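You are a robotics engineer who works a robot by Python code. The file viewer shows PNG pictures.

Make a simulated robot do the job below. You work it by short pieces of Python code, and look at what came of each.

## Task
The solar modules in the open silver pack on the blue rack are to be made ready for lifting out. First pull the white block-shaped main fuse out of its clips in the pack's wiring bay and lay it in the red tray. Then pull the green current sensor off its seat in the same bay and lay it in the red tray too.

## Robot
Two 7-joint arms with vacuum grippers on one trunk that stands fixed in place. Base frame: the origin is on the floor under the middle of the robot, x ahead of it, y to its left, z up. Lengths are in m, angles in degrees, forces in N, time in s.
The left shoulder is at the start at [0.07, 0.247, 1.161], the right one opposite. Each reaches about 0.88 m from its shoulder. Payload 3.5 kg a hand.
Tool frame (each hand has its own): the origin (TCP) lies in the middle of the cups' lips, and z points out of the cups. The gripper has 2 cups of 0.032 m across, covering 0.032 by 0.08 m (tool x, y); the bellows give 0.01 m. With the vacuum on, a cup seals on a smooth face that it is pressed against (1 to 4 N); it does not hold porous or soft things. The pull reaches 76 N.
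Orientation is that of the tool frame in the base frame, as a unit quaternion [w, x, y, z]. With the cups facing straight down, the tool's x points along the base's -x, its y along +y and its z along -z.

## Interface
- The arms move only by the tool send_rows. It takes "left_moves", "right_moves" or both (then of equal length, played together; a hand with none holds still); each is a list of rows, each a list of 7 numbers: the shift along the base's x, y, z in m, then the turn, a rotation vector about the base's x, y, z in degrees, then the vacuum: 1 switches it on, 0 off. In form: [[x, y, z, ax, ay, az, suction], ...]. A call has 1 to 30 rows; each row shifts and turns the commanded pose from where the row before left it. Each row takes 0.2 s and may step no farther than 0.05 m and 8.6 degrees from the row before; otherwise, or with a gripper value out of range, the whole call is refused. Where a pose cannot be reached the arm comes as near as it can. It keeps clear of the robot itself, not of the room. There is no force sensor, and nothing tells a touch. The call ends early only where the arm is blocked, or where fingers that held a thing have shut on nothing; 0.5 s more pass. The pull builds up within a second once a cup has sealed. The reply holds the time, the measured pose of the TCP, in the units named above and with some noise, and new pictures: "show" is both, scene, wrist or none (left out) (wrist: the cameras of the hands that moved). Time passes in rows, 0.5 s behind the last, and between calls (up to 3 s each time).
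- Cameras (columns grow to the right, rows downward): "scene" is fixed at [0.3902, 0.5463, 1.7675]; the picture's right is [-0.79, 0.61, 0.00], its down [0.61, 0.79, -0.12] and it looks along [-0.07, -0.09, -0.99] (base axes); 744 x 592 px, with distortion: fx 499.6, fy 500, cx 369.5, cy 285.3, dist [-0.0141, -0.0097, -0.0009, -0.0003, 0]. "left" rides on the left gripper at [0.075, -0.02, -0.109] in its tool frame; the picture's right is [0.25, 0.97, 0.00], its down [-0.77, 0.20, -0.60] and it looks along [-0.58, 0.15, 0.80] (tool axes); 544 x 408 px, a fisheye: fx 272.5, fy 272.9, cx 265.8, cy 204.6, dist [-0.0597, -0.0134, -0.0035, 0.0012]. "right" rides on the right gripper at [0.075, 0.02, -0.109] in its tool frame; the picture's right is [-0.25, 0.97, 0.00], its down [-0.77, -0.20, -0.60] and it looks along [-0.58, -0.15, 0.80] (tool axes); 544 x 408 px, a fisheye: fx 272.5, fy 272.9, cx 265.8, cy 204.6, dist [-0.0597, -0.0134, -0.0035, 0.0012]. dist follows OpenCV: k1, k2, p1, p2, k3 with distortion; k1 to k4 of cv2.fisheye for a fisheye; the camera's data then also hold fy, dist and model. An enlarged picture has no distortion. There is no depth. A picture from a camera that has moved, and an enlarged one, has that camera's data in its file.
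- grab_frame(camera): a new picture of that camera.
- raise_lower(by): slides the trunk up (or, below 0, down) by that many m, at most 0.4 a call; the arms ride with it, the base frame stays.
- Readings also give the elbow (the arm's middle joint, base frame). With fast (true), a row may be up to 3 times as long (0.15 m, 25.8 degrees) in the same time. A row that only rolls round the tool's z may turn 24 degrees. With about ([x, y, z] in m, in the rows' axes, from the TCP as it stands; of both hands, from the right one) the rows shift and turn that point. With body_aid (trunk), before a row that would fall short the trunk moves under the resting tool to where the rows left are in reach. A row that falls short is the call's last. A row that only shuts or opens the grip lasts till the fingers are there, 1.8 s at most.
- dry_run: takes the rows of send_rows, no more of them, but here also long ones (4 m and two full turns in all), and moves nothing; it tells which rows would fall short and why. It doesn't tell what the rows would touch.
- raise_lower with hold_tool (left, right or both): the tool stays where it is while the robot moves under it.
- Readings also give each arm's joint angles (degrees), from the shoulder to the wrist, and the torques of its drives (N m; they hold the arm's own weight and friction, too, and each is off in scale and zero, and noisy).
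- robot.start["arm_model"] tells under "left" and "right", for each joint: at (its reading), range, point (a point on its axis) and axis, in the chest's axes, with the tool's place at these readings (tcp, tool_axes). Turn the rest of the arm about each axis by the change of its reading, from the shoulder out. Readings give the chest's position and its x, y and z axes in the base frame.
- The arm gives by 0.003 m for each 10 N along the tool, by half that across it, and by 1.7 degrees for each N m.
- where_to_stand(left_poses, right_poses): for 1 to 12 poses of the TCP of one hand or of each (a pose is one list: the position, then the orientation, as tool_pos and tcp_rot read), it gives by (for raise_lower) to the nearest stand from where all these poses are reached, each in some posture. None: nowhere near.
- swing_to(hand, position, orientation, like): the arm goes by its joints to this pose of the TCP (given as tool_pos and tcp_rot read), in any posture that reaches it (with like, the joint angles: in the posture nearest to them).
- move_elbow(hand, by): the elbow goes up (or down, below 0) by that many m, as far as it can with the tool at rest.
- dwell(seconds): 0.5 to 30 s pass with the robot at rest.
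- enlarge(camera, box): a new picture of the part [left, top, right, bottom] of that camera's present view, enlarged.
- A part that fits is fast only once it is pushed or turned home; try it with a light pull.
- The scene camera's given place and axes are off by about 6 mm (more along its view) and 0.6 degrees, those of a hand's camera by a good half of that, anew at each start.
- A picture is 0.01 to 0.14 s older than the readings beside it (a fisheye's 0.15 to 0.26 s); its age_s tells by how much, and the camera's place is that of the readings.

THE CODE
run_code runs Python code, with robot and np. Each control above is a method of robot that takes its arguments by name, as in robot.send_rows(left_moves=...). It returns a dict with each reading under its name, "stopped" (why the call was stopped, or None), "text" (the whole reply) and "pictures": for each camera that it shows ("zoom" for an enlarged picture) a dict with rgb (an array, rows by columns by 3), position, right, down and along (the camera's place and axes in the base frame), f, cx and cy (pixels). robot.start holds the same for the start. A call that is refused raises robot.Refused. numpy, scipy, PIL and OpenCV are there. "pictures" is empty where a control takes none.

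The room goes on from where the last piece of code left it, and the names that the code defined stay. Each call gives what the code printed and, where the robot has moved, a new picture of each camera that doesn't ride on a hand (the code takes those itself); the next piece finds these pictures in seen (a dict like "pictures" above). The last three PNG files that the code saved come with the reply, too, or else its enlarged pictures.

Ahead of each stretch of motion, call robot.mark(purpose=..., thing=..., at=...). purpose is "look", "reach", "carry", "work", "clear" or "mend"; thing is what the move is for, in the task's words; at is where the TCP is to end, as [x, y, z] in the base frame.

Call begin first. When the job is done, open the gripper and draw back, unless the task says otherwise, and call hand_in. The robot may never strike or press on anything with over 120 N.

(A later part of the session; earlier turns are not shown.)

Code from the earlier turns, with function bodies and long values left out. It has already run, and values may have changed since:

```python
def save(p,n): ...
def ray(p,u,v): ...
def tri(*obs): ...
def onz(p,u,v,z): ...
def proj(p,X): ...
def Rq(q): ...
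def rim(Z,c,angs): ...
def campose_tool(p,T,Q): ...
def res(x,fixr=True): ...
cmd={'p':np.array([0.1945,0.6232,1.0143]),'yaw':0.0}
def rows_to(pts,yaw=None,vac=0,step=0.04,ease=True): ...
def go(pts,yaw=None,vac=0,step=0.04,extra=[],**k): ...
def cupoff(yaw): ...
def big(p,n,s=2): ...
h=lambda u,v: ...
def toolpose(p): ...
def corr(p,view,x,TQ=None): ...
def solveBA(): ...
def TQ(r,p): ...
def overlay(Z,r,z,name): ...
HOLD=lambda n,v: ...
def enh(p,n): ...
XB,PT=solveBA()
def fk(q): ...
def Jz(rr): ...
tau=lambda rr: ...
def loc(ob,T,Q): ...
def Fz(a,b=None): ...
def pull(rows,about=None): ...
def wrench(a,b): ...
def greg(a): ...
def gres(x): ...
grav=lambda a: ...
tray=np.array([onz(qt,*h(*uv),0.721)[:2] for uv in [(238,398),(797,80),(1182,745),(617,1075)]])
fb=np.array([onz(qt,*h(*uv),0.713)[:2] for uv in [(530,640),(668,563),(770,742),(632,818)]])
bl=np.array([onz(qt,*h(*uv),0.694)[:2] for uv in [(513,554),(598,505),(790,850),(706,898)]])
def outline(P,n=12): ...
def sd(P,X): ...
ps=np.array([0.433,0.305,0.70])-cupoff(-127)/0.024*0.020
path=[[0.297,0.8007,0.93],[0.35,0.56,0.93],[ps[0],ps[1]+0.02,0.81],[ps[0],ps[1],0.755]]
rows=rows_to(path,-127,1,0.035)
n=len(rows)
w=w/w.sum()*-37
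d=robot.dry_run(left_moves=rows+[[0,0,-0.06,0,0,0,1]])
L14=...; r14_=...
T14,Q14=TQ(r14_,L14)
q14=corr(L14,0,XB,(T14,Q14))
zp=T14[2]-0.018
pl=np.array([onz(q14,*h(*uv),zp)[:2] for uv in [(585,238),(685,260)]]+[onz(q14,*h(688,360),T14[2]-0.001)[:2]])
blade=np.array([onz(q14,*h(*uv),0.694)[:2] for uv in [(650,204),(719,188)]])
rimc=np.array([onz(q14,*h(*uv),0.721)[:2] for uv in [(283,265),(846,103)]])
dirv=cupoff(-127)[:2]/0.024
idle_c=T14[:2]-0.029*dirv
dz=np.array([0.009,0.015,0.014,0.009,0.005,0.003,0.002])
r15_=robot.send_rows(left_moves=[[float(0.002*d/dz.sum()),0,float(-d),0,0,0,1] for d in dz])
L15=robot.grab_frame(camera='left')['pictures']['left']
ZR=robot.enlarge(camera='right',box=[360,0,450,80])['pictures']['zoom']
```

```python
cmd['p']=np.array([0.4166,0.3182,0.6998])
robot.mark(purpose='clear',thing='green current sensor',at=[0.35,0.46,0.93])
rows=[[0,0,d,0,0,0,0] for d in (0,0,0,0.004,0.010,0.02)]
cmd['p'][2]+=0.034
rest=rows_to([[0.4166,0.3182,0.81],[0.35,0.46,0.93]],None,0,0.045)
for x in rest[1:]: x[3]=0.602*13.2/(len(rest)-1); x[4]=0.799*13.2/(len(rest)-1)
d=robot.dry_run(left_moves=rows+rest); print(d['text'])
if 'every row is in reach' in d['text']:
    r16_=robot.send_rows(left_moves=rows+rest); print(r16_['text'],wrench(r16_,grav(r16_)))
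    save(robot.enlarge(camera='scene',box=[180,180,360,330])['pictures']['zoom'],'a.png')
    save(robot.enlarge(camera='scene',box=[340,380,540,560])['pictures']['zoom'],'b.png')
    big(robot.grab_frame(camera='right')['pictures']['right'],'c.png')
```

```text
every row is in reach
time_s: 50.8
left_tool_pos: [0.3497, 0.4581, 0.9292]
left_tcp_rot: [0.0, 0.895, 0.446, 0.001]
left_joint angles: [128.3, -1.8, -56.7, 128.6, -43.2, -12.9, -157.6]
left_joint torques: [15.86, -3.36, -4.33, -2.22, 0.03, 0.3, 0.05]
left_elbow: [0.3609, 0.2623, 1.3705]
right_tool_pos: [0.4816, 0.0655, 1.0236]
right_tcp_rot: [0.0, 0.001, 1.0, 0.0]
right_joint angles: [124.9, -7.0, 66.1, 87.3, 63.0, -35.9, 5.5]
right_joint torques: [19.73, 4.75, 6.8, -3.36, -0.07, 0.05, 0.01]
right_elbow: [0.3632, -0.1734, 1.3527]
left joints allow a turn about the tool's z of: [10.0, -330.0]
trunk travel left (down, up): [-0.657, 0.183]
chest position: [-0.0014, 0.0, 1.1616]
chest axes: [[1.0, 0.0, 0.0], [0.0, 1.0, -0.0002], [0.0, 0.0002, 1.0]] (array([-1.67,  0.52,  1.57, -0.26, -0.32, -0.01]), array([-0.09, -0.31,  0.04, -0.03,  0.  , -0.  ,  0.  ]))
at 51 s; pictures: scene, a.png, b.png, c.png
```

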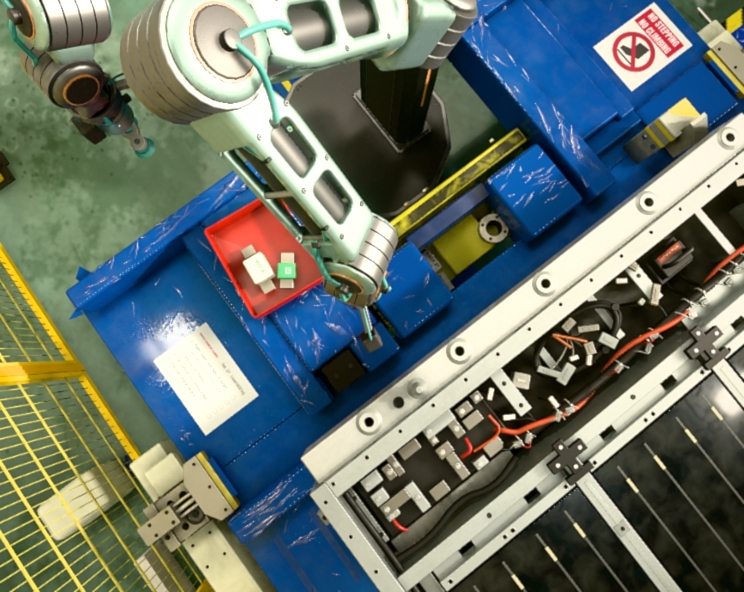

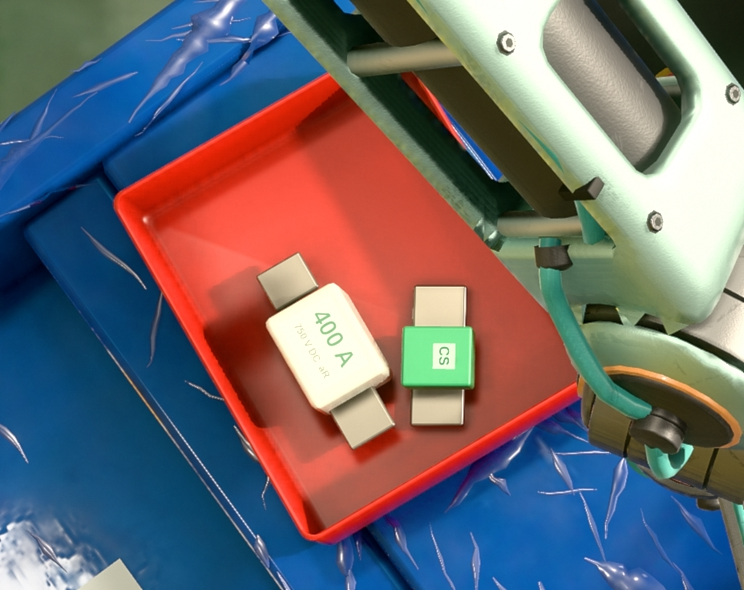

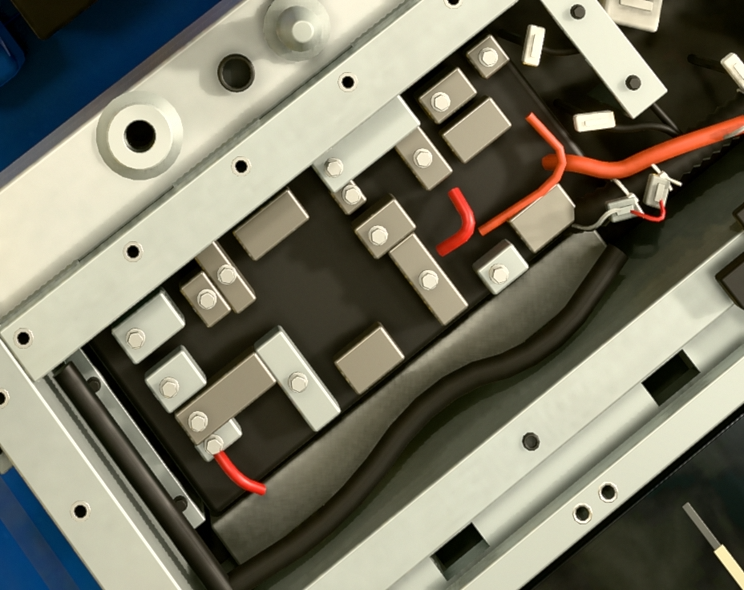

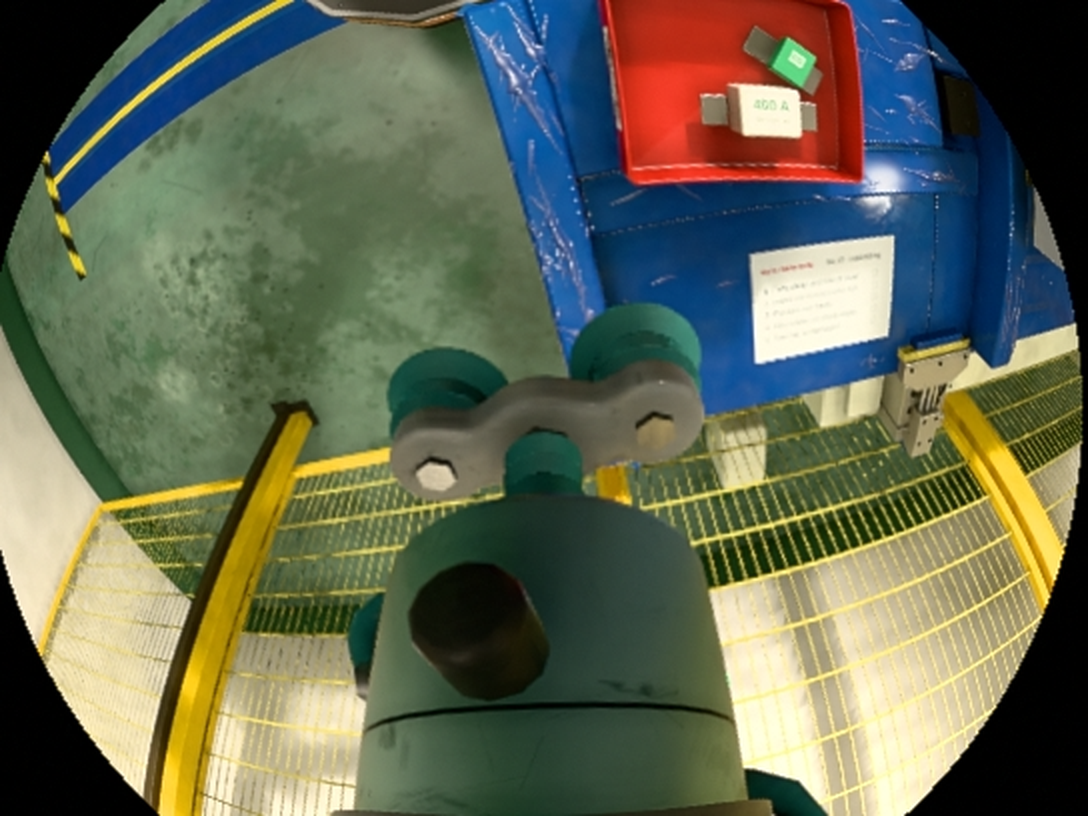

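Request:
hand_in()

```text
Handed in.
```

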